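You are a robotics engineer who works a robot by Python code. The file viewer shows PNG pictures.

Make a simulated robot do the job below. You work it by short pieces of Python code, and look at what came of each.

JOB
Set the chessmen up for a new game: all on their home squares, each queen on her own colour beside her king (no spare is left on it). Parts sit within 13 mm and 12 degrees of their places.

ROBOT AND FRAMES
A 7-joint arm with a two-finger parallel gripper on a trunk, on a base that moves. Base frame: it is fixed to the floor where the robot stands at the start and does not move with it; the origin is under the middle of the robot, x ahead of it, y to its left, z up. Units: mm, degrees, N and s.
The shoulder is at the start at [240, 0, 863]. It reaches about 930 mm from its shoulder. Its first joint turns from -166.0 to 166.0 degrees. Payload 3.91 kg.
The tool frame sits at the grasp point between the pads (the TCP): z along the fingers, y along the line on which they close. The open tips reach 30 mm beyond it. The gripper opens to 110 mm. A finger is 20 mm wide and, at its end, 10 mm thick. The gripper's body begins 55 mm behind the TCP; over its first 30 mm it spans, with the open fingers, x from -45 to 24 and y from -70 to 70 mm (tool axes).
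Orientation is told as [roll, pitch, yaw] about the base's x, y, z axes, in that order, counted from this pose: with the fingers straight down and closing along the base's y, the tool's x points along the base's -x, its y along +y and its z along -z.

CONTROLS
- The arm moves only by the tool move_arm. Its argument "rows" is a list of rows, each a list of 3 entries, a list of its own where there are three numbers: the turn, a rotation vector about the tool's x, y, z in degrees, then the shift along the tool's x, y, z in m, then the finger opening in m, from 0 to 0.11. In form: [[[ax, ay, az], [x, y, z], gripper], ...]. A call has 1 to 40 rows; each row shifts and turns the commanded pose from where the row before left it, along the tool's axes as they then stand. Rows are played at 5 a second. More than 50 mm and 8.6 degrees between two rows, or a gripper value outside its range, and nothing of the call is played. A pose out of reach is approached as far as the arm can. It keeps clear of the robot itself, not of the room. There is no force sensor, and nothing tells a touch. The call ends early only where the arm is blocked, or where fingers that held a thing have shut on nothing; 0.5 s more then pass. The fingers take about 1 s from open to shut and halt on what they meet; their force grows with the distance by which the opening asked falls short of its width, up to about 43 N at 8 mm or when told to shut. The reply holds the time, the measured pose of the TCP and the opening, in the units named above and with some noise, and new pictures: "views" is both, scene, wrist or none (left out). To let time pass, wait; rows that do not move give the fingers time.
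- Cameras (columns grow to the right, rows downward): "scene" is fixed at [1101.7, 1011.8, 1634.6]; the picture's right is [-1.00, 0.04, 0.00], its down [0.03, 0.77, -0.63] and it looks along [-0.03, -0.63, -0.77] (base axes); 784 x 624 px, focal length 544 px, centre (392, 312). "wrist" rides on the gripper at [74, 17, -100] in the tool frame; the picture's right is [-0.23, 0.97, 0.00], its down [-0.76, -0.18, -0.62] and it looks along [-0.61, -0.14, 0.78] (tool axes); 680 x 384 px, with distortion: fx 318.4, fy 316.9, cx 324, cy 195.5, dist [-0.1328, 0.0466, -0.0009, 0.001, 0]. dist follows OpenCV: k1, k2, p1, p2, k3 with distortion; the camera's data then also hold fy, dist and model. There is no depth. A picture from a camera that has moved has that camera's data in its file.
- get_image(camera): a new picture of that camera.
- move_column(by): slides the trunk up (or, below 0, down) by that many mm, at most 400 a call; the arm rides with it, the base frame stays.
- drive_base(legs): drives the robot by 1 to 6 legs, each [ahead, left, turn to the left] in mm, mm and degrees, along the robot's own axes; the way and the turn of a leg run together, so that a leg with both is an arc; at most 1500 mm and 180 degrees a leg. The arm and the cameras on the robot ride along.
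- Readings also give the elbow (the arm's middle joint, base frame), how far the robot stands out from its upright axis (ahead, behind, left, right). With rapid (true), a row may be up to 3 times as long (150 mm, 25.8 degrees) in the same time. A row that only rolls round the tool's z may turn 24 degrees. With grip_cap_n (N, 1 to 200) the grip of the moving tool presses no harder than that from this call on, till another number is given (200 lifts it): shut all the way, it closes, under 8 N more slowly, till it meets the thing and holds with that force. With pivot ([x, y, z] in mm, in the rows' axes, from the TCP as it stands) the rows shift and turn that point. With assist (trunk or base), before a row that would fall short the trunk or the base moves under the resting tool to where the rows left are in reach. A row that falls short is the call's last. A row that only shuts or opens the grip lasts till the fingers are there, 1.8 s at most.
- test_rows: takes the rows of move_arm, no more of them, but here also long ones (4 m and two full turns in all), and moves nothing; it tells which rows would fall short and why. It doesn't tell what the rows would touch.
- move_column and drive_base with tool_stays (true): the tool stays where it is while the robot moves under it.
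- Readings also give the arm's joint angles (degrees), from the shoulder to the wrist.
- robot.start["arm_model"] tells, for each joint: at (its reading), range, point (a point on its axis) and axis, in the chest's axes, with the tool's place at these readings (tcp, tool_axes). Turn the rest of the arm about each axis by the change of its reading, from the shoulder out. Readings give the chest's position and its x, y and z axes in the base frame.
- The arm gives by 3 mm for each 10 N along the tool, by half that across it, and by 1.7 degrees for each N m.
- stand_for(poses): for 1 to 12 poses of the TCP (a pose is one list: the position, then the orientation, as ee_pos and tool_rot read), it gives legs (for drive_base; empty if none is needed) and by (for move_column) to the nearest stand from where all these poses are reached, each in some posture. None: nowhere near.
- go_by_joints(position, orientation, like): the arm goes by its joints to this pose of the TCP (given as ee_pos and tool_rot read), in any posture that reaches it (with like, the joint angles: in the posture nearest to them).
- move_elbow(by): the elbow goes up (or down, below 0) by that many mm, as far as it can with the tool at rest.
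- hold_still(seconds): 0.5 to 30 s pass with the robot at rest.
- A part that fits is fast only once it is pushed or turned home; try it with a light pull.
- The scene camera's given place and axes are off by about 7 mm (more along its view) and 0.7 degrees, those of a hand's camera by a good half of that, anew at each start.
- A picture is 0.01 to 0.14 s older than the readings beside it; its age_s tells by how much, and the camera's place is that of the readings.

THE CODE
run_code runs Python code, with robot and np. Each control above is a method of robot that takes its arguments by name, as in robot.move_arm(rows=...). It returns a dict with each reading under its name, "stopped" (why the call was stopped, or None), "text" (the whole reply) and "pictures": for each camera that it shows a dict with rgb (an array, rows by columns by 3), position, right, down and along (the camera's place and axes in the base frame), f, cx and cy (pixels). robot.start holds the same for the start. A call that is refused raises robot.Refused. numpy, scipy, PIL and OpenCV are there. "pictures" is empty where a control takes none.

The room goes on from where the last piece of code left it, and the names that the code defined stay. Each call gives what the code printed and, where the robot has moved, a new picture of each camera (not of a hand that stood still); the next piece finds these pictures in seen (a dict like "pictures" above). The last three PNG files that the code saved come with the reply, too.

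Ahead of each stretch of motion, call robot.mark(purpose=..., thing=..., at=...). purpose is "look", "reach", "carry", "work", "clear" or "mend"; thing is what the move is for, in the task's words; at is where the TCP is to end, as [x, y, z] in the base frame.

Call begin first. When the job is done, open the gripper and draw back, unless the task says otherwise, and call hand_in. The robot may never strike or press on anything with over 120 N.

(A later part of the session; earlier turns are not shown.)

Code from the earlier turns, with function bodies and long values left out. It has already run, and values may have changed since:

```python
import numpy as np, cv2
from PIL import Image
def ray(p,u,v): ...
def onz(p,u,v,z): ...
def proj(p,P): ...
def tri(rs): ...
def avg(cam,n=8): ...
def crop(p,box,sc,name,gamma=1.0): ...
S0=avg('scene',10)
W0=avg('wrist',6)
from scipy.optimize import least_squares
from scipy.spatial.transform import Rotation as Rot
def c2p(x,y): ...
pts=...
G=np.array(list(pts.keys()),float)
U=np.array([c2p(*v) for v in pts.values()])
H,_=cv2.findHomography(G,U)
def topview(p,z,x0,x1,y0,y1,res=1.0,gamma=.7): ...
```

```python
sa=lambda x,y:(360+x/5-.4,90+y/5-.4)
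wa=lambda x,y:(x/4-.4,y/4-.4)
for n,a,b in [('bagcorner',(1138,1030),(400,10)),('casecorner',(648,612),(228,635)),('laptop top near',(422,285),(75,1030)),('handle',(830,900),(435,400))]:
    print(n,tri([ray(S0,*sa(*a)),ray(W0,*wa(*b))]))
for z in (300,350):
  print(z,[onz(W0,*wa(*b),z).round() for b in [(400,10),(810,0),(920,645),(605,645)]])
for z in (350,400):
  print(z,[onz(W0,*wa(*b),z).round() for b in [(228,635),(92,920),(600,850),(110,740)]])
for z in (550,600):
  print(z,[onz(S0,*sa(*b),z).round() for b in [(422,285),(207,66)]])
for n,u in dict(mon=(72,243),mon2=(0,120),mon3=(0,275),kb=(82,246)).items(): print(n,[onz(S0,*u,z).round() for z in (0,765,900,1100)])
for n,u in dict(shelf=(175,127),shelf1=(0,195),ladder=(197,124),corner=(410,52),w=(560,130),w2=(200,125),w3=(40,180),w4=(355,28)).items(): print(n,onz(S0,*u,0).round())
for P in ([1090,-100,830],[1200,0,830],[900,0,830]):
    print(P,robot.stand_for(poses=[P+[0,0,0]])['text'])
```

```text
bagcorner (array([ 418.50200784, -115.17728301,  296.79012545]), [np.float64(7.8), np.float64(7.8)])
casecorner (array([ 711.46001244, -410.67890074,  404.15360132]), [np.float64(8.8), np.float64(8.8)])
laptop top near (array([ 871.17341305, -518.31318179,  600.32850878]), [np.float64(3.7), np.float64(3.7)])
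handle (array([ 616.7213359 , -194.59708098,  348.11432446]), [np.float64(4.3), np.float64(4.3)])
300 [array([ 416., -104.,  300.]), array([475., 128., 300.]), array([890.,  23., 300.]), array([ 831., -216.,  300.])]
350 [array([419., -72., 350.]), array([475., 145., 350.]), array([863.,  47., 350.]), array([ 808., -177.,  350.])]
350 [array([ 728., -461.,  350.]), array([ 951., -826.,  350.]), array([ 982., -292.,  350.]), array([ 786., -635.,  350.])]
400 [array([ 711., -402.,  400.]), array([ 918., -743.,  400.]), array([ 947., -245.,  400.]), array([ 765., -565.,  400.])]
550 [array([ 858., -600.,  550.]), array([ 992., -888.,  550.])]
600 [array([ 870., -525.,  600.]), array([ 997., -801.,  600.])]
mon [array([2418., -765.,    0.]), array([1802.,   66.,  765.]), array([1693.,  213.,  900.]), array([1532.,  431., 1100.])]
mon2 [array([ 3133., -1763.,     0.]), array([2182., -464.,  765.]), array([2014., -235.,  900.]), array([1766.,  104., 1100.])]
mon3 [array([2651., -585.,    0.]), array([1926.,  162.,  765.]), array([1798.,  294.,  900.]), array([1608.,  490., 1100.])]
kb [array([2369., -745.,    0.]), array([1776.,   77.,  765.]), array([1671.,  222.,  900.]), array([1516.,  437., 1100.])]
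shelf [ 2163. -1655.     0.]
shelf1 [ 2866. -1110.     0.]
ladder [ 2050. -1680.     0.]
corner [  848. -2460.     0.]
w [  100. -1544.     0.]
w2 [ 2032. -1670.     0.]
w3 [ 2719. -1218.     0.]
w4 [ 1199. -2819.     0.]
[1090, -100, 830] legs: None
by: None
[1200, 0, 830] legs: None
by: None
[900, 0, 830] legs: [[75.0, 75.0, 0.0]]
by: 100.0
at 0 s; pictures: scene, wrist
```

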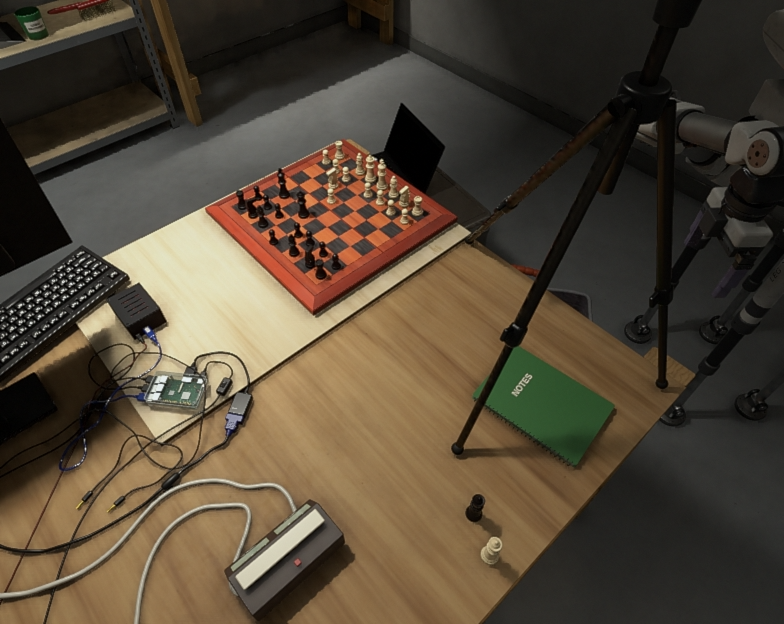

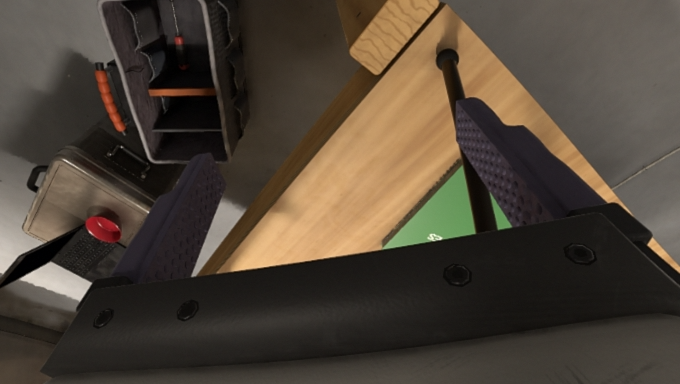

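```python
A0=np.radians(39.8)
ev=np.array([np.cos(A0),np.sin(A0)]);eu=np.array([np.sin(A0),-np.cos(A0)])
def touv(P): P=np.array(P)[...,:2];return np.stack([P@eu,P@ev],-1)
def toxy(q): q=np.array(q,float);return q[...,:1]*eu+q[...,1:2]*ev
def roomview(p,z,u0=-700,u1=2900,v0=-1200,v1=1900,res=3,gamma=.5):
    Uu,Vv=np.meshgrid(np.arange(u0,u1,res),np.arange(v1,v0,-res))
    XY=toxy(np.stack([Uu.ravel(),Vv.ravel()],1))
    P=np.c_[XY,np.full(len(XY),z)]
    uv=proj(p,P)
    d=P-p['position'];c=(d@p['along'])/np.linalg.norm(d,axis=1)
    uv[c<0.5]=-10
    uv=uv.reshape(Uu.shape+(2,)).astype(np.float32)
    im=cv2.remap(((p['rgb']/255.)**gamma*255).astype(np.uint8),uv[...,0],uv[...,1],cv2.INTER_LINEAR)
    f=lambda q:(int((q[0]-u0)/res),int((v1-q[1])/res))
    for u in range(-500,u1,500):
        cv2.line(im,f((u,v0)),f((u,v1)),(0,120,255),1);cv2.putText(im,str(u),f((u,v0+20)),0,.5,(255,255,0))
    for v in range(-1000,v1,500):
        cv2.line(im,f((u0,v)),f((u1,v)),(0,120,255),1);cv2.putText(im,str(v),f((u0,v)),0,.5,(255,255,0))
    return im,f
def leg_to(p0,p1):
    # poses (x,y,heading) -> arc leg
    th=np.radians(p1[2]-p0[2]);h=np.radians(p0[2])
    d=np.array([[np.cos(h),np.sin(h)],[-np.sin(h),np.cos(h)]])@(np.array(p1[:2])-p0[:2])
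    V=np.eye(2) if abs(th)<1e-6 else np.array([[np.sin(th),-(1-np.cos(th))],[1-np.cos(th),np.sin(th)]])/th
    a=np.linalg.solve(V,d);return [round(float(a[0]),1),round(float(a[1]),1),round(float(np.degrees(th)),1)]
def simleg(p0,leg,n=6):
    out=[];p=np.array(p0,float)
    for i in range(n*20):
        h=np.radians(p[2]+leg[2]/(n*40))
        p=p+np.array([np.cos(h)*leg[0]-np.sin(h)*leg[1],np.sin(h)*leg[0]+np.cos(h)*leg[1],leg[2]])/(n*20)
        if i%20==19: out.append(p)
    return out
im,f=roomview(S0,0)
obst=[[(416,-104),(475,128),(890,23),(831,-216),(617,-210)],[(711,-402),(765,-565),(918,-743),(997,-801),(1200,-700),(1154,-586),(947,-245)],[(969,873),(506,473),(1165,-327),(1900,280)]]
for o in obst: cv2.polylines(im,[np.array([f(touv(q)) for q in o])],True,(255,0,0),2)
way=[(0,0,0),(380,-290,39.8),(1400,-290,39.8),(1850,300,100),(1520,900,129.8)]
ps=[np.r_[toxy(w[:2]),w[2]] for w in way]
for a,b in zip(ps,ps[1:]):
    L=leg_to(a,b);print(L)
    for p in simleg(a,L):
        cv2.circle(im,f(touv(p)),int(340/3),(0,255,0),1)
        h=np.radians(p[2]);g=p[:2]+np.array([[np.cos(h),-np.sin(h)],[np.sin(h),np.cos(h)]])@[537,391]
        cv2.circle(im,f(touv(g)),5,(255,0,255),-1)
for q in [(579,497),(973,609),(887,93)]: cv2.line(im,f(touv(q)),f(touv((770,400))),(255,255,255),2)
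Image.fromarray(im).save('a.png')
```

```text
[-146.3, -465.3, 39.8]
[0.0, -1020.0, 0.0]
[298.3, -717.8, 60.2]
[478.6, -500.6, 29.8]
at 0 s; pictures: a.png
```

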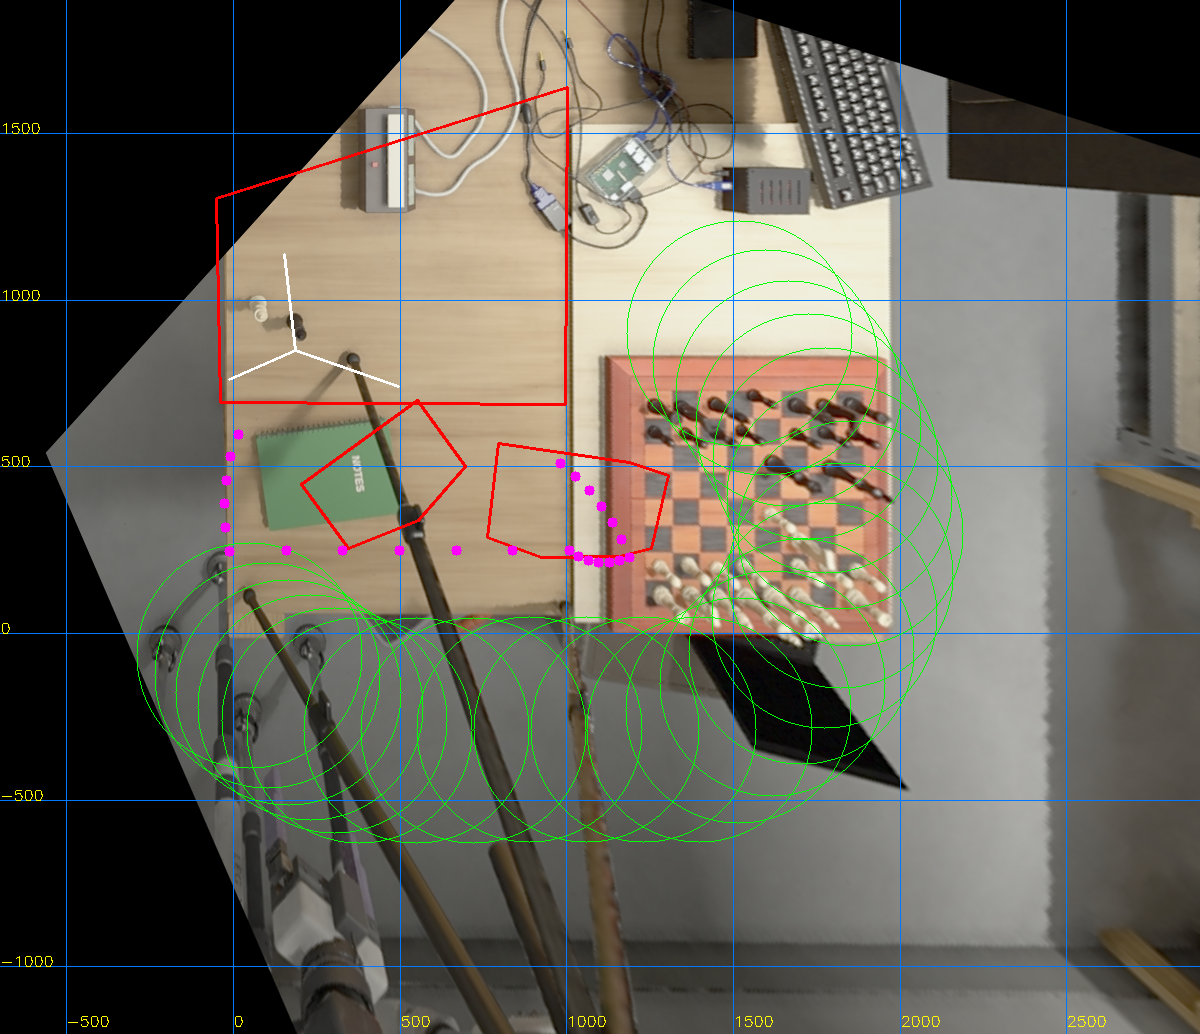

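```python
way=[(0,0,0),(380,-310,39.8),(1350,-310,39.8),(1720,-100,70)]
ps=[np.r_[toxy(w[:2]),w[2]] for w in way];ps[0]=np.array([2.1,-0.1,0])
legs=[leg_to(a,b) for a,b in zip(ps,ps[1:])]
def R2(h): h=np.radians(h);return np.array([[np.cos(h),-np.sin(h)],[np.sin(h),np.cos(h)]])
g=ps[-1][:2]+R2(ps[-1][2])@[537,391]
print(legs,ps[-1],g)
robot.mark(purpose='reach',thing='chessmen',at=[float(g[0]),float(g[1]),992.0])
r=robot.drive_base(legs=legs);print(r['text'])
```

```text
[[-167.4, -471.4, 39.8], [0.0, -970.0, 0.0], [107.6, -416.7, 30.2]] [ 1024.16033075 -1385.45863053    70.        ] [ 840.40533299 -747.11381713]
time: 15.1
ee_pos: [831.2, -740.1, 992.4]
tool_rot: [0.1, 0.0, 70.2]
finger_gap: 110.0
joint angles: [-5.6, 118.2, -69.3, 80.4, -63.3, 112.7, -83.3]
elbow: [1140.6, -847.5, 1042.5]
trunk travel left (down, up): [-378.0, 305.0]
robot x, y, heading: [1017.8, -1380.7, 70.0]
stands out: [624.0, 340.0, 461.0, 340.0]
chest position: [1063.5, -1249.8, 861.9]
chest axes: [[0.3391, 0.9407, 0.0001], [-0.9407, 0.3391, 0.0001], [0.0001, -0.0001, 1.0]]
at 15 s; pictures: scene, wrist
```

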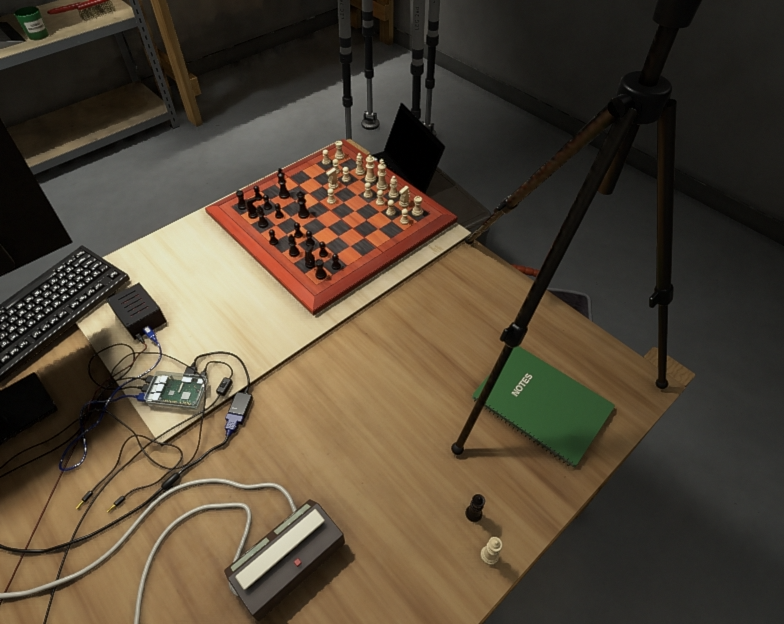

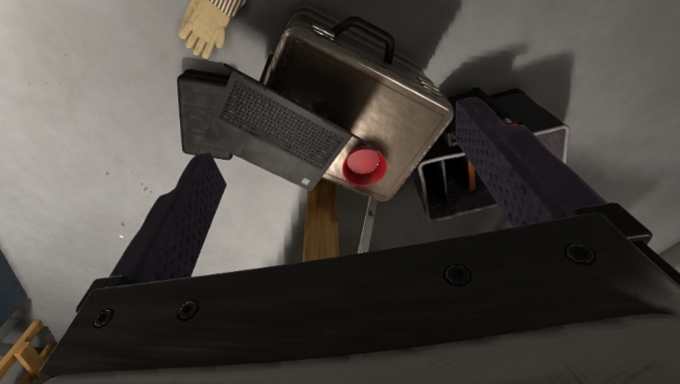

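```python
W1=avg('wrist',6)
crop(W1,(0,0,680,384),2,'b.png',0.6)
im,f=roomview(W1,0,u0=300,u1=2900,v0=-700,v1=1900,res=2.2,gamma=.6)
for o in obst: cv2.polylines(im,[np.array([f(touv(q)) for q in o])],True,(255,0,0),1)
cv2.circle(im,f(touv(r['robot x, y, heading'])),int(340/2.2),(0,255,0),1)
Image.fromarray(im).save('a.png')
for u in [(178,35),(197,56),(222,45),(245,0),(190,0),(178,75),(183,152),(230,68)]: print(u,touv(onz(W1,*u,0)).round(),touv(onz(W1,*u,100)).round())
print(robot.stand_for(poses=[[1334,76,830,0,0,130],[1090,-100,830,0,0,130]])['text'])
```

```text
(178, 35) [1521.  424.] [1484.  394.]
(197, 56) [1453.  476.] [1423.  441.]
(222, 45) [1375.  418.] [1352.  388.]
(245, 0) [1325.  264.] [1307.  248.]
(190, 0) [1490.  309.] [1457.  289.]
(178, 75) [1513.  560.] [1478.  517.]
(183, 152) [1480.  877.] [1448.  805.]
(230, 68) [1338.  487.] [1318.  451.]
legs: [[1200.0, -525.0, 0.0], [0.0, 0.0, 90.0]]
by: 100.0
at 15 s; pictures: scene, wrist, b.png, a.png
```

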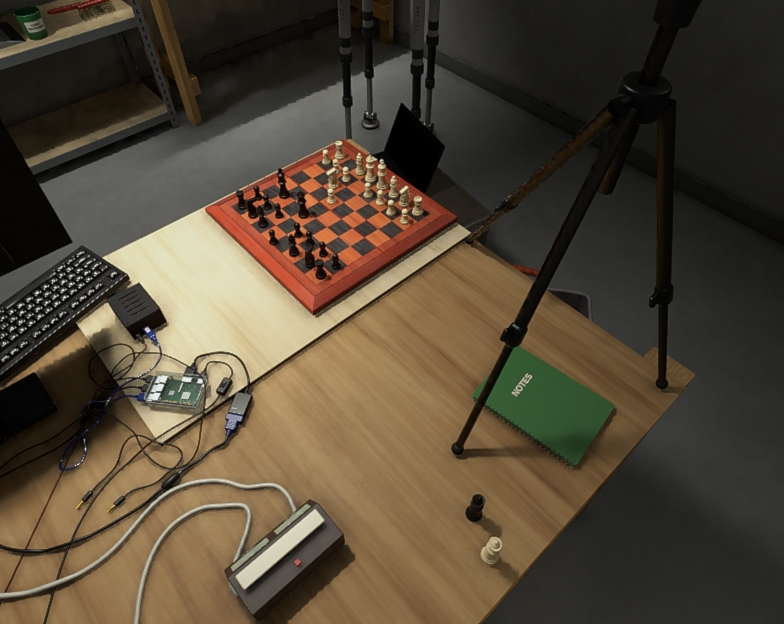

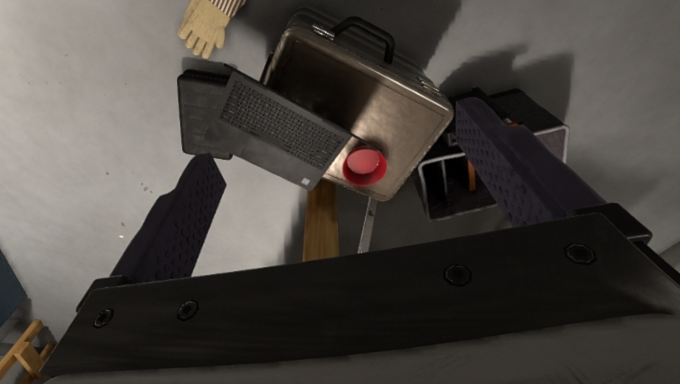

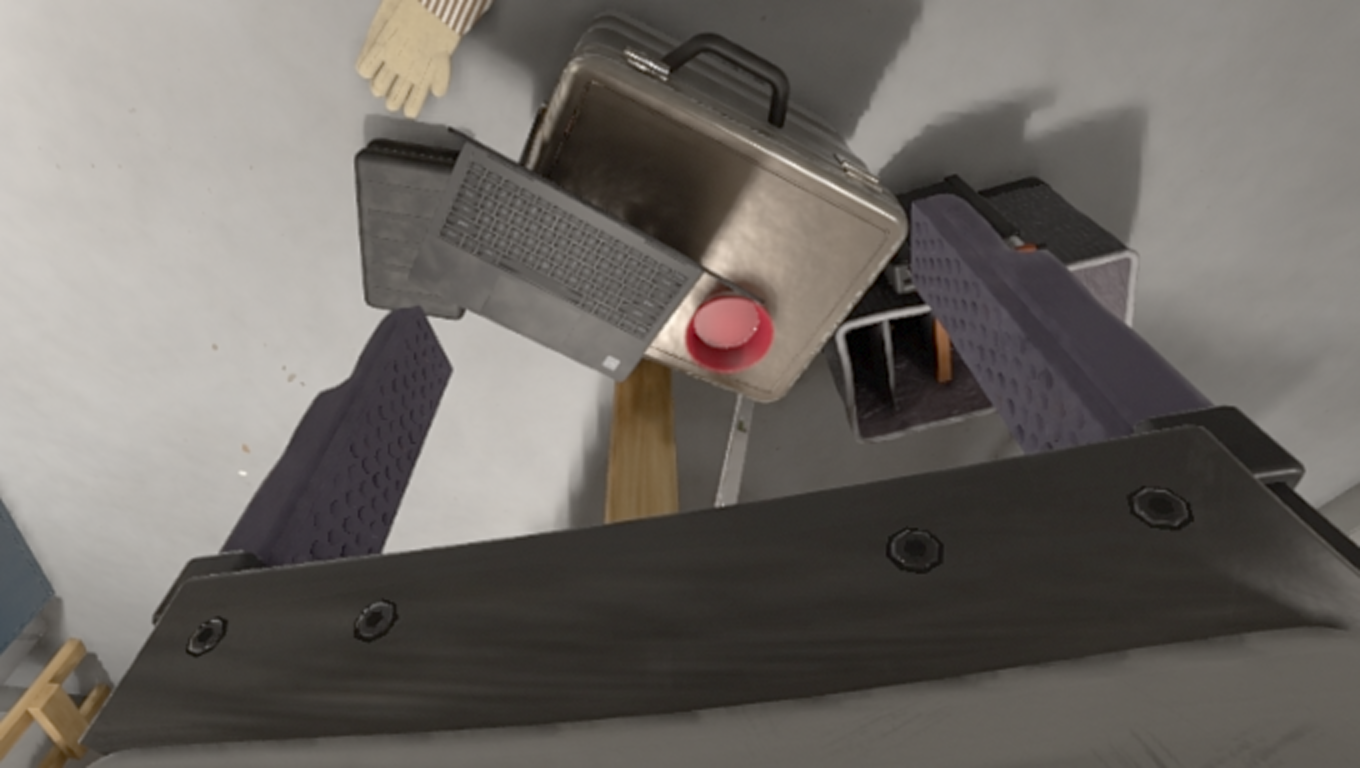

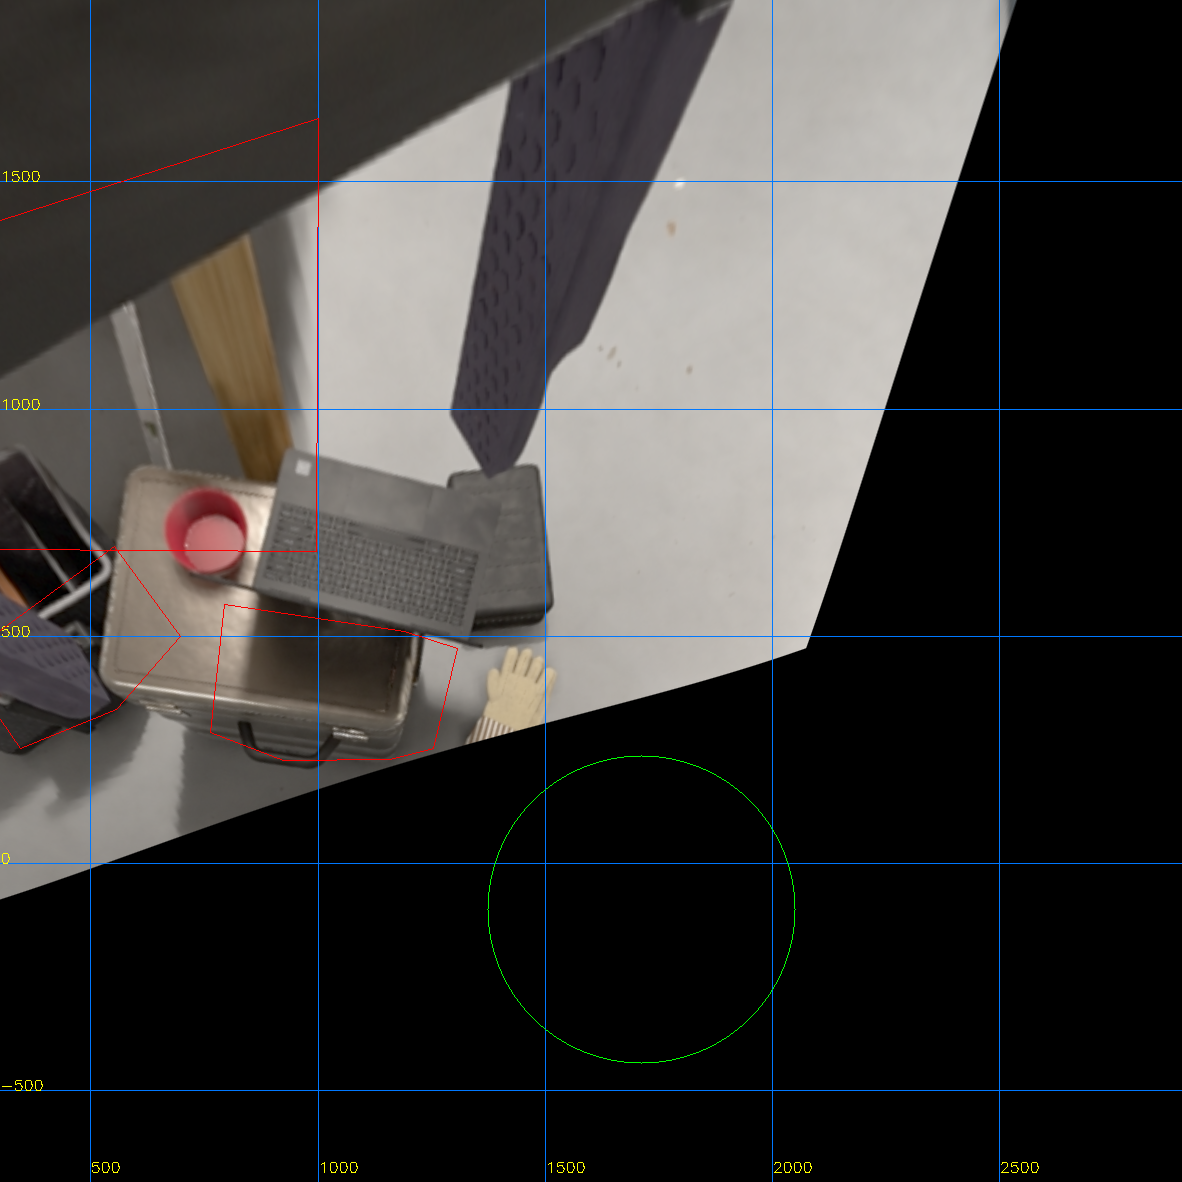

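```python
p0=np.array(r['robot x, y, heading'])
way=[(1960,380,100),(1940,900,130)]
ps=[p0]+[np.r_[toxy(w[:2]),w[2]] for w in way]
legs=[leg_to(a,b) for a,b in zip(ps,ps[1:])]
ob=np.array([(1521,424),(1490,300),(1460,180),(1510,540),(1480,860)])
for a,L in zip(ps,legs):
    print(L,[int(np.linalg.norm(ob-touv(p),axis=1).min()) for p in simleg(a,L)])
g=ps[-1][:2]+R2(ps[-1][2])@[537,391]
robot.mark(purpose='reach',thing='chessmen',at=[float(g[0]),float(g[1]),992.0])
r=robot.drive_base(legs=legs);print(r['text'])
W2=avg('wrist',4)
im,f=roomview(W2,0,u0=300,u1=2900,v0=-300,v1=2300,res=2.6,gamma=.6)
cv2.circle(im,f(touv(r['robot x, y, heading'])),int(340/2.6),(0,255,0),1)
cv2.circle(im,f((1480,1230)),int(340/2.6),(255,0,0),1)
Image.fromarray(im).save('a.png')
```

```text
[165.6, -522.4, 30.0] [375, 387, 411, 426, 436, 441]
[153.9, -503.4, 30.0] [456, 473, 484, 503, 484, 461]
time: 23.7
ee_pos: [1284.0, -748.8, 991.7]
tool_rot: [0.0, 0.0, 129.9]
finger_gap: 110.0
joint angles: [-5.6, 118.2, -69.3, 80.4, -63.3, 112.7, -83.3]
elbow: [1530.3, -534.7, 1041.5]
trunk travel left (down, up): [-378.0, 305.0]
robot x, y, heading: [1929.4, -908.6, 130.1]
stands out: [624.0, 340.0, 461.0, 340.0]
chest position: [1840.3, -804.2, 862.4]
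chest axes: [[-0.6423, 0.7664, 0.0001], [-0.7664, -0.6423, -0.0001], [0.0, -0.0002, 1.0]]
at 24 s; pictures: scene, wrist, a.png
```

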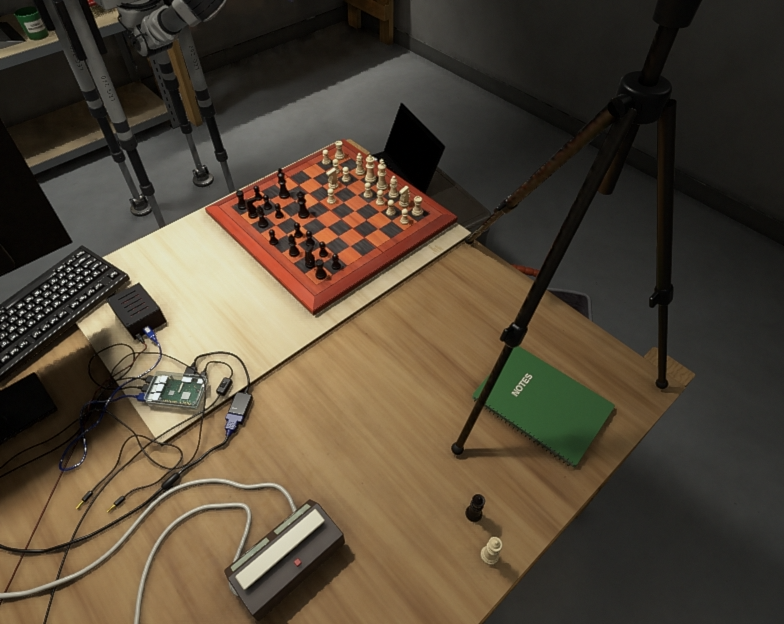

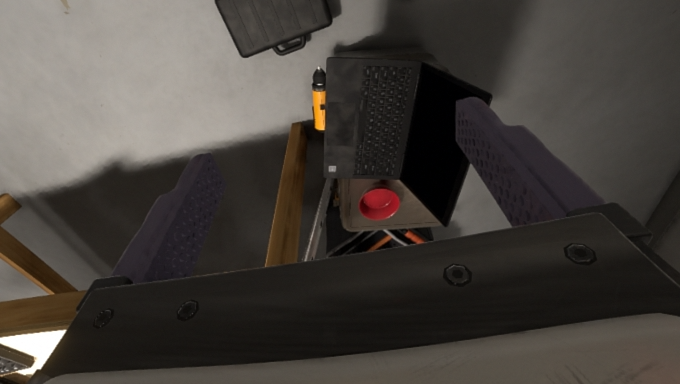

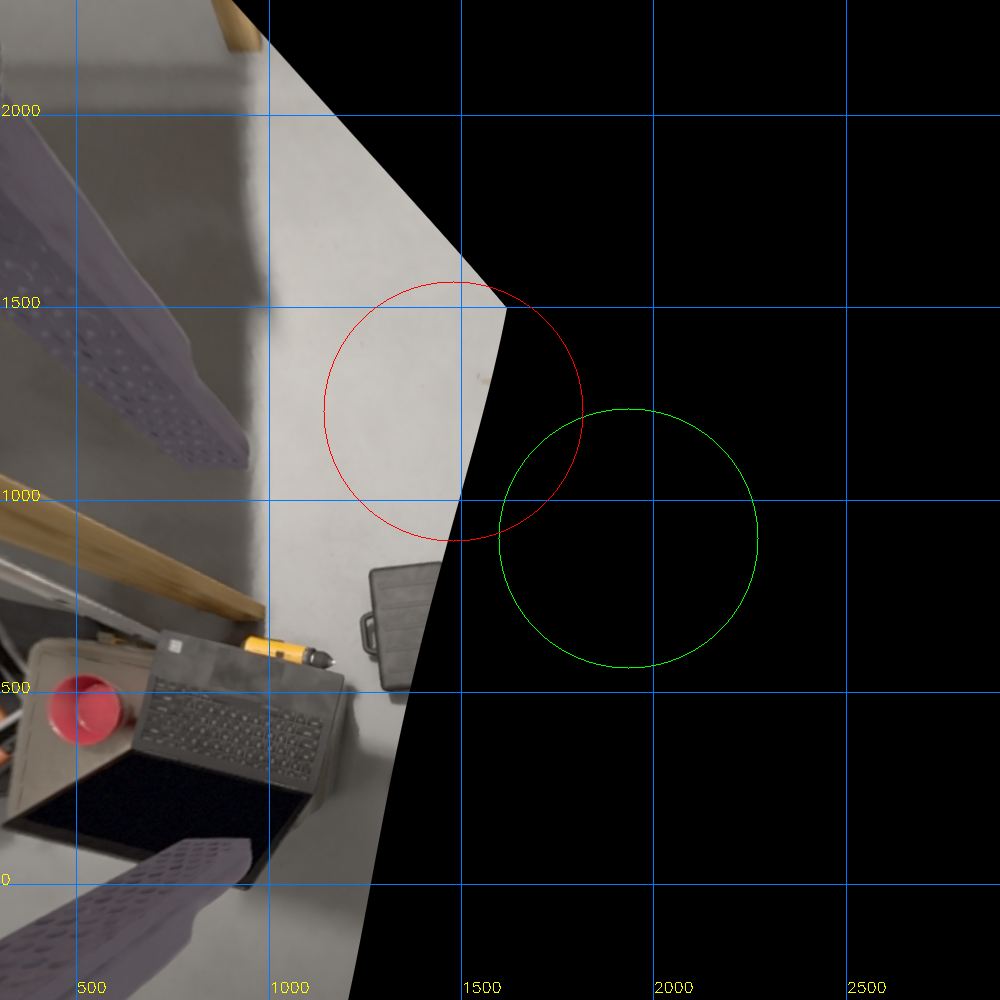

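```python
am=robot.start['arm_model']
AX=np.array(am['axis']);AX/=np.linalg.norm(AX,axis=1)[:,None];PT=np.array(am['point']);Q0=np.array(am['at']);RG=np.array(am['range'])
def fk(q):
    R=np.eye(3);t=np.zeros(3);pts=[]
    for i in range(7):
        pts.append(R@PT[i]+t)
        Ri=Rot.from_rotvec(AX[i]*np.radians(q[i]-Q0[i])).as_matrix()
        t=t+R@(PT[i]-Ri@PT[i]);R=R@Ri
    return R@np.array(am['tcp'])+t,R@np.array(am['tool_axes']).T,np.array(pts)
T0=np.diag([-1.,1,-1])
def toolR(rpy): return Rot.from_euler('xyz',rpy,degrees=True).as_matrix()@T0
def track(q,P,Rt,n=25):
    p0,R0,_=fk(q);rv=Rot.from_matrix(Rt@R0.T).as_rotvec()
    for k in range(1,n+3):
        a=min(k/n,1);p,R,pts=fk(q)
        e=np.r_[p0+(P-p0)*a-p,Rot.from_matrix(Rot.from_rotvec(rv*a).as_matrix()@R0@R.T).as_rotvec()*300]
        J=np.zeros((6,7))
        for i in range(7):
            d=q.copy();d[i]+=.1;p1,R1,_=fk(d);J[:,i]=np.r_[p1-p,Rot.from_matrix(R1@R.T).as_rotvec()*300]/.1
        q=q+np.linalg.pinv(J)@e
    return q
M=np.array([[27.0,-32.5],[32.1,27.4],[972.1,16.7]])
def sq0(n): return np.array(['abcdefgh'.index(n[0])+.5,int(n[1])-.5,1])@M
for (u,v,h,zc) in [(1460,1220,160,863),(1460,1220,160,1013),(1460,1220,145,863)]:
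    print(u,v,h,zc)
    c=np.r_[toxy((u,v))+R2(h)@[138,0],zc];Rc=Rot.from_euler('z',h,degrees=True).as_matrix()
    q=Q0.copy()
    for n,z,yaw in [('f3',960,40),('f3',845,40),('g1',845,40),('e1',970,130),('d1',860,130),('e2',830,130),('e6',970,130),('d8',860,130),('e8',830,130),('g6',860,130),('g6',990,130),('f3',845,220)]:
        q=track(q,Rc.T@(np.r_[sq0(n),z]-c),Rc.T@toolR([0,0,yaw]))
        el=Rc@fk(q)[2][3]+c
        print(' ',n,z,yaw,q.round(),touv(el).round(),el[2].round())
```

```text
1460 1220 160 863
  f3 960 40 [ 52. 119. -72.  89. -60. 106. -15.] [ 956. 1185.] 1048.0
  f3 845 40 [ 55. 111. -79. 101. -67.  96. -11.] [ 937. 1208.] 1000.0
  g1 845 40 [ 42. 113. -82.  98. -66.  94.  -2.] [ 925. 1135.] 1009.0
  e1 970 130 [  32.  113.  -72.   67.  -74.  115. -107.] [ 927. 1077.] 1016.0
  d1 860 130 [  34.  104.  -78.   71.  -80.  106. -110.] [ 906. 1091.] 959.0
  e2 830 130 [  44.  101.  -76.   89.  -79.  104. -102.] [ 905. 1153.] 942.0
  e6 970 130 [  64.  109.  -61.   89.  -69.  118. -115.] [ 958. 1259.] 996.0
  d8 860 130 [  74.   98.  -67.   94.  -80.  112. -126.] [ 976. 1323.] 925.0
  e8 830 130 [  79.   94.  -68.  106.  -79.  110. -120.] [ 993. 1347.] 904.0
  g6 860 130 [  72.   99.  -63.  117.  -69.  109. -100.] [ 972. 1314.] 935.0
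  g6 990 130 [  69.  110.  -54.  101.  -59.  118. -103.] [ 978. 1283.] 1008.0
  f3 845 220 [  48.   92.  -64.  101.  -82.  115. -185.] [ 903. 1182.] 893.0
1460 1220 160 1013
  f3 960 40 [ 55. 109. -82. 104. -70.  93. -10.] [ 932. 1211.] 1134.0
  f3 845 40 [ 55. 101. -93. 108. -80.  84.  -7.] [ 918. 1215.] 1080.0
  g1 845 40 [ 42. 101. -93. 105. -80.  84.   3.] [ 901. 1138.] 1081.0
  e1 970 130 [  39.  104.  -81.   85.  -77.  100. -102.] [ 904. 1117.] 1104.0
  d1 860 130 [  38.   95.  -89.   81.  -85.   92. -107.] [ 894. 1113.] 1047.0
  e2 830 130 [  47.   93.  -90.   96.  -87.   90. -101.] [ 900. 1168.] 1034.0
  e6 970 130 [  70.  102.  -75.  104.  -75.  101. -113.] [ 964. 1300.] 1096.0
  d8 860 130 [  79.   93.  -85.  103.  -86.   95. -126.] [ 990. 1346.] 1034.0
  e8 830 130 [  83.   91.  -87.  112.  -88.   92. -121.] [1009. 1366.] 1019.0
  g6 860 130 [  77.   93.  -83.  125.  -83.   94. -101.] [ 981. 1336.] 1038.0
  g6 990 130 [  75.  102.  -68.  118.  -68.  103. -102.] [ 984. 1324.] 1103.0
  f3 845 220 [  54.   89.  -83.  108.  -89.   97. -186.] [ 911. 1215.] 1008.0
1460 1220 145 863
  f3 960 40 [ 30. 123. -77.  86. -57. 103. -11.] [ 933. 1198.] 1066.0
  f3 845 40 [ 32. 116. -84.  99. -64.  92.  -6.] [ 911. 1216.] 1022.0
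  g1 845 40 [ 18. 117. -87.  93. -63.  91.   1.] [ 908. 1138.] 1025.0
  e1 970 130 [   9.  116.  -77.   62.  -72.  113. -105.] [ 916. 1087.] 1027.0
  d1 860 130 [  12.  107.  -82.   67.  -77.  104. -107.] [ 890. 1102.] 972.0
  e2 830 130 [ 22. 105. -80.  86. -76. 101. -98.] [ 882. 1164.] 960.0
  e6 970 130 [  44.  112.  -64.   90.  -66.  114. -108.] [ 928. 1286.] 1014.0
  d8 860 130 [  55.  101.  -69.   98.  -76.  108. -118.] [ 940. 1359.] 943.0
  e8 830 130 [  59.   98.  -70.  109.  -75.  106. -112.] [ 953. 1381.] 926.0
  g6 860 130 [ 51. 104. -66. 117. -66. 104. -93.] [ 930. 1333.] 963.0
  g6 990 130 [ 47. 114. -56. 101. -57. 115. -96.] [ 944. 1304.] 1028.0
  f3 845 220 [  26.   95.  -67.   99.  -81.  112. -180.] [ 874. 1195.] 911.0
at 24 s; pictures: none, as the robot has not moved
```

```python
p0=np.array(r['robot x, y, heading'])
way=[(1790,1160,148),(1460,1215,165)]
ps=[p0]+[np.r_[toxy(w[:2]),w[2]] for w in way]
legs=[leg_to(a,b) for a,b in zip(ps,ps[1:])]
ob=np.array([(1510,540),(1470,840)])
for a,L in zip(ps,legs):
    print(L,[int(np.linalg.norm(ob-touv(p),axis=1).min()) for p in simleg(a,L)])
g=ps[-1][:2]+R2(ps[-1][2])@[537,391]
robot.mark(purpose='reach',thing='chessmen',at=[float(g[0]),float(g[1]),992.0])
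r=robot.drive_base(legs=legs);print(r['text'])
if not r['stopped']:
    r=robot.move_column(by=200,tool_stays=True);print(r['text'])
print(touv(r['ee_pos']),touv(r['elbow']),touv(r['robot x, y, heading']))
```

```text
[100.0, -280.0, 17.9] [457, 450, 446, 445, 447, 452]
[271.1, -198.1, 17.0] [428, 408, 392, 381, 375, 375]
time: 28.5
ee_pos: [1245.9, -584.0, 993.7]
tool_rot: [0.0, 0.0, 165.1]
finger_gap: 110.0
joint angles: [-5.6, 118.2, -69.3, 80.4, -63.3, 112.7, -83.3]
elbow: [1324.3, -267.5, 1045.0]
trunk travel left (down, up): [-378.0, 305.0]
robot x, y, heading: [1868.6, -344.0, 165.0]
stands out: [624.0, 340.0, 461.0, 340.0]
chest position: [1733.7, -309.8, 862.2]
chest axes: [[-0.966, 0.2585, -0.0001], [-0.2585, -0.966, 0.0001], [-0.0001, 0.0001, 1.0]]
time: 31.9
ee_pos: [1245.8, -582.5, 990.2]
tool_rot: [0.0, 0.0, 165.1]
finger_gap: 110.0
joint angles: [-0.1, 103.4, -80.8, 101.4, -75.0, 96.1, -76.7]
elbow: [1289.4, -226.6, 1145.7]
trunk travel left (down, up): [-578.0, 105.0]
robot x, y, heading: [1868.3, -343.5, 165.0]
stands out: [654.0, 340.0, 461.0, 340.0]
chest position: [1733.3, -309.9, 1058.8]
chest axes: [[-0.9661, 0.2583, -0.0001], [-0.2583, -0.9661, 0.0], [-0.0001, 0.0, 1.0]]
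[1244.97381611  584.26371374] [999.45049296 845.57591742] [1459.8223419  1215.50642536]
at 32 s; pictures: scene, wrist
```

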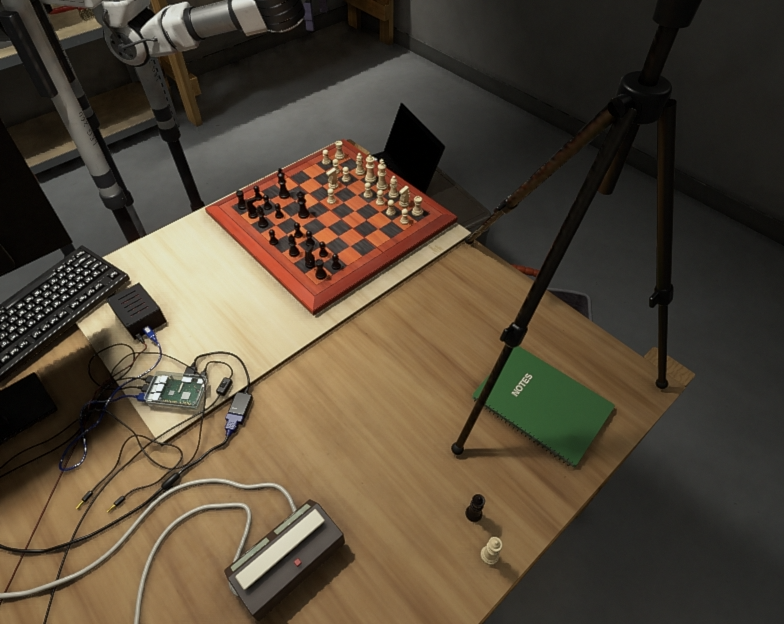

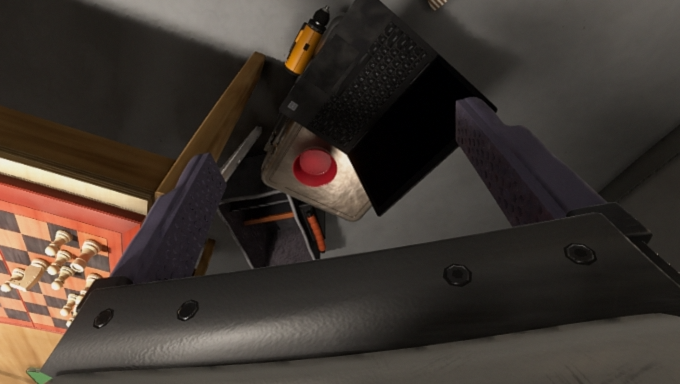

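```python
def meas(r): return np.array(r['ee_pos'],float),toolR(r['tool_rot'])
def mkrows(P0,R0,seq):
    rows=[];P=P0.copy();R=R0.copy()
    for (p,Rn,g) in seq:
        rows.append([[float(x) for x in Rot.from_matrix(R.T@Rn).as_rotvec(degrees=True)],[float(x) for x in R.T@(p-P)/1000],float(np.clip(g/1000,0,.11))])
        P=p;R=Rn
    return rows
def ease(n):
    t=np.arange(1,n+1)/n
    return t-np.sin(2*np.pi*t)/(2*np.pi)*0.6
def line(P0,R0,g0,P1,R1,g1,step=30,dstep=5.2):
    rv=Rot.from_matrix(R1@R0.T).as_rotvec()
    n=int(max(np.ceil(np.linalg.norm(P1-P0)/step),np.ceil(np.degrees(np.linalg.norm(rv))/dstep),1))
    return [(P0+(P1-P0)*a,Rot.from_rotvec(rv*a).as_matrix()@R0,g1) for a in ease(n)]
class C: pass
C.P,C.R=meas(r);C.g=110
def play(seq,**kw):
    global r
    rows=mkrows(C.P,C.R,seq)
    r=robot.move_arm(rows=rows,**kw)
    C.P,C.R,C.g=seq[-1]
    P,R=meas(r)
    print('rows',len(rows),'t',r['time'],'stopped',r['stopped'],'pos',P,'err',(P-C.P).round(1),'rot',r['tool_rot'],'gap',r['finger_gap'],'\n  q',r['joint angles'],'elbow',touv(r['elbow']).round(),r['elbow'][2],'chest z',r['chest position'][2])
    if r['stopped']: print(r['text']);C.P,C.R=P,R
    return r
YW=129.8
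P1=np.r_[toxy((910,887)),985]
seq=line(C.P,C.R,110,P1,toolR([0,0,YW+6]),110)
print(robot.test_rows(rows=mkrows(C.P,C.R,seq))['text'])
robot.mark(purpose='reach',thing='black queen',at=[*map(float,sq0('e6')),860.0])
play(seq)
W3=avg('wrist',8)
crop(W3,(0,0,680,384),2.4,'a.png',0.8)
```

```text
every row is in reach
rows 16 t 35.4 stopped None pos [1265.2 -131.3  987. ] err [1.2 0.1 2. ] rot [0.1, -0.2, 135.9] gap 110.0 
  q [68.8, 101.0, -75.6, 119.9, -73.4, 96.7, -97.6] elbow [ 955. 1241.] 1139.0 chest z 1062.2
at 35 s; pictures: scene, wrist, a.png
```

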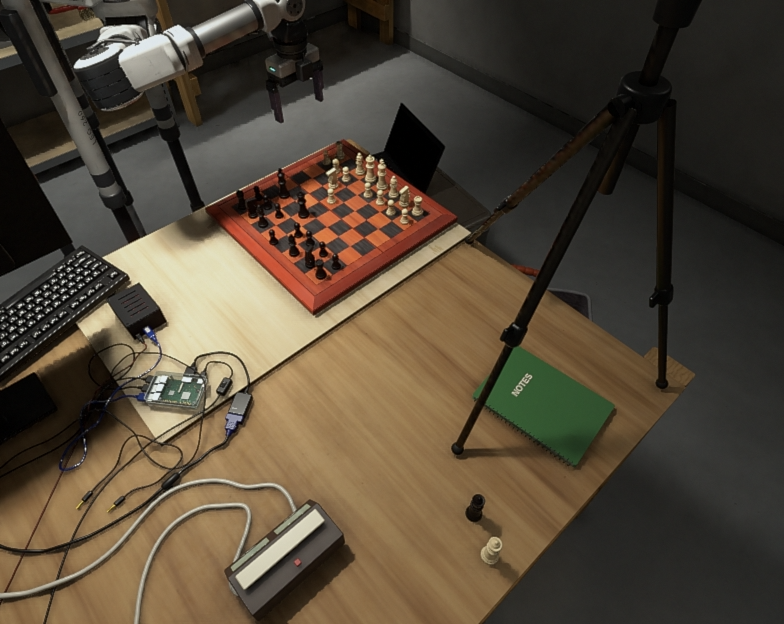

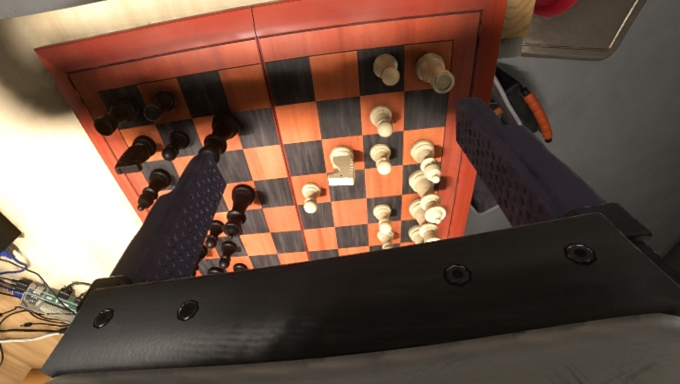

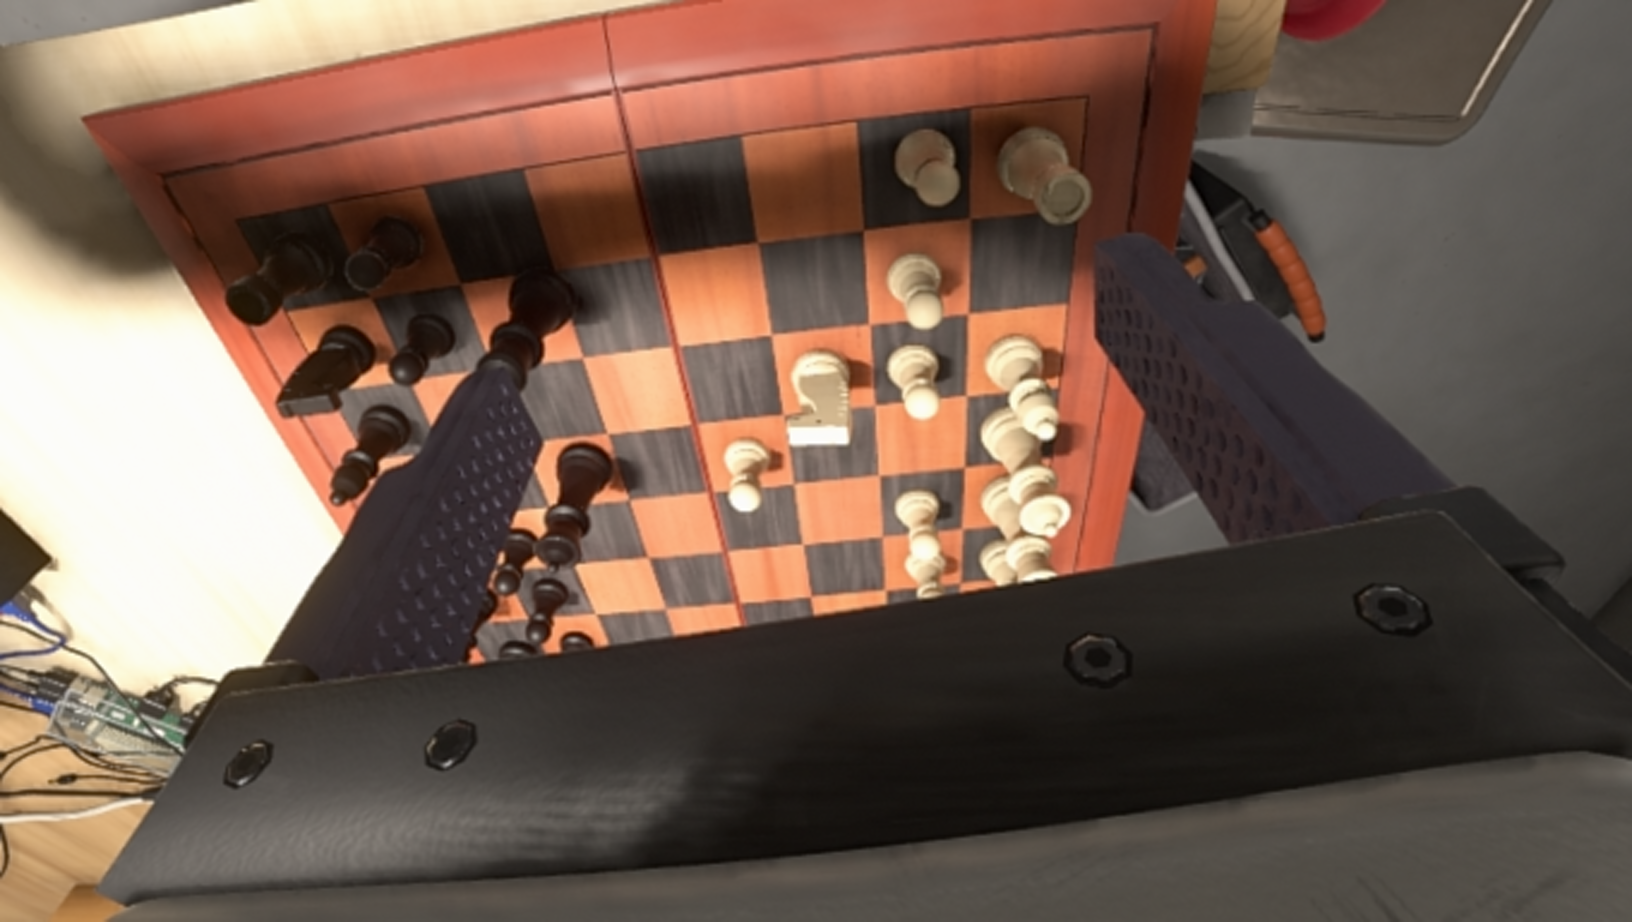

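```python
def norm_pts(p,U):
    U=np.array(U,float).reshape(-1,1,2)
    K=np.array([[p['f'],0,p['cx']],[0,p.get('fy',p['f']),p['cy']],[0,0,1]])
    return cv2.undistortPointsIter(U,K,np.array(p.get('dist',np.zeros(5))),None,None,(3,100,1e-9))[:,0]
def denorm(p,N):
    q=dict(p);q.update(position=np.zeros(3),right=np.array([1.,0,0]),down=np.array([0,1.,0]),along=np.array([0,0,1.]))
    return proj(q,np.c_[N,np.ones(len(N))])
def g2px(p,H,G): return denorm(p,cv2.perspectiveTransform(np.array(G,float).reshape(1,-1,2),H)[0])
from scipy.ndimage import map_coordinates
def corners(p,H,w=0.22,thr=0.2,blur=0.035):
    red=p['rgb'][...,0].astype(float)
    red=red*0.3+p['rgb'][...,1]*.59+p['rgb'][...,2]*.11
    t=np.linspace(-w,w,15);D=np.stack(np.meshgrid(t,t),-1).reshape(-1,2)
    G=[];U=[]
    for i in range(1,8):
        for j in range(1,8):
            c=np.array([i,j],float);ok=True
            for it in range(2):
                px=g2px(p,H,c+D)
                if px.min()<0 or px[:,0].max()>red.shape[1]-1 or px[:,1].max()>red.shape[0]-1: ok=False;break
                val=map_coordinates(red,px[:,::-1].T,order=1)
                sg=-1 if (i+j)%2==0 else 1
                fn=lambda x:x[2]+sg*x[3]*np.tanh((D[:,0]-x[0])/blur)*np.tanh((D[:,1]-x[1])/blur)+x[4]*D[:,0]+x[5]*D[:,1]-val
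                s=least_squares(fn,[0,0,val.mean(),val.std(),0,0])
                c=c+s.x[:2]
                if np.abs(c-[i,j]).max()>.25: ok=False;break
            if ok and s.x[3]>5 and s.fun.std()<thr*s.x[3]*2:
                G.append((i,j));U.append(g2px(p,H,[c])[0])
    return np.array(G,float),np.array(U)
def detect(p,G,U,**kw):
    for it in range(2):
        H,_=cv2.findHomography(np.array(G,float),norm_pts(p,U))
        G,U=corners(p,H,**kw)
    H,_=cv2.findHomography(G,norm_pts(p,U))
    e=np.linalg.norm(g2px(p,H,G)-U,axis=1);k=e<0.8
    print(len(G),k.sum(),'rms',e[k].mean().round(2))
    return G[k],U[k]
man={(7,1):(970,219),(7,3):(760,243),(5,2):(875,405),(4,3):(795,484),(4,5):(630,472),(6,6):(481,372),(7,6):(461,284),(2,3):(812,595)}
G3,U3=detect(W3,list(man),np.array(list(man.values()))/2.4-.3)
GS,US=detect(S0,list(pts),[c2p(*v) for v in pts.values()],w=.3,blur=.06)
W3['P'],W3['R']=meas(r)
OBS=[(W3,G3,U3)]
def corr(p,d):
    q=dict(p);Rc=np.c_[p['right'],p['down'],p['along']]
    u,_,vt=np.linalg.svd(Rc);Rc=u@vt
    q['position']=p['position']+Rc@d[:3];Rn=Rc@Rot.from_rotvec(d[3:6],degrees=True).as_matrix()
    q['right'],q['down'],q['along']=Rn.T;return q
def bpts(b,G,h=0):
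    G=np.atleast_2d(G)-4.;a=np.radians(b[3])
    return np.c_[b[:2]+b[4]*(G[:,:1]*[np.sin(a),-np.cos(a)]+G[:,1:]*[np.cos(a),np.sin(a)]),np.full(len(G),b[2]+h)]
EXTRA=[]
def solve():
    def fn(x):
        e=[((proj(corr(S0,x[11:17]),bpts(x,GS))-US)/.4).ravel(),x[5:8]/3,x[8:11]/.3,x[11:14]/[6,6,10],x[14:17]/.55]
        for k,(p,G,U) in enumerate(OBS):
            d=x[17+6*k:23+6*k]
            e+=[((proj(corr(p,x[5:11]+d),bpts(x,G))-U)/.35).ravel(),d[:3]/.4,d[3:]/.08]
        for f in EXTRA: e.append(f(x))
        return np.concatenate(e)
    s=least_squares(fn,np.r_[1208,-4,785,40,42.2,np.zeros(12+6*len(OBS))])
    sd=np.sqrt(np.diag(np.linalg.inv(s.jac.T@s.jac)))
    np.set_printoptions(suppress=True,precision=2,linewidth=150)
    print('board',s.x[:5],sd[:5]);print('wrist',s.x[5:11],sd[5:11]);print('scene',s.x[11:17],'rms',s.fun.std())
    return s.x
X=solve()
print([robot.get_image(camera='wrist')['pictures']['wrist']['position'] for i in range(4)])
Rc=np.c_[W3['right'],W3['down'],W3['along']]
print(W3['R'].T@(W3['position']-W3['P']),(W3['R'].T@Rc).T.round(4).tolist())
S3=avg('scene',6)
crop(S3,(250,20,350,140),8,'a.png',.5)
crop(W3,(80,80,680,300),2.6,'b.png',.5)
```

```text
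23 23 rms 0.11
23 23 rms 0.14
board [1202.61   24.48  800.26   40.07   41.16] [2.96 2.97 3.7  0.24 0.3 ]
wrist [-0.16 -0.14  0.34 -0.04  0.03  0.07] [2.88 2.98 2.86 0.15 0.19 0.2 ]
scene [ 0.29 -1.43 -1.77 -0.3   0.26 -0.26] rms 0.30797685389058016
[array([1305.7, -197.4, 1085.5]), array([1305.7, -197.4, 1085.5]), array([1305.7, -197.4, 1085.5]), array([1305.7, -197.4, 1085.5])]
[ 74.74  19.46 -98.73] [[-0.2265, 0.9739, 0.0036], [-0.7628, -0.1751, -0.6224], [-0.6057, -0.1437, 0.7826]]
at 35 s; pictures: a.png, b.png
```

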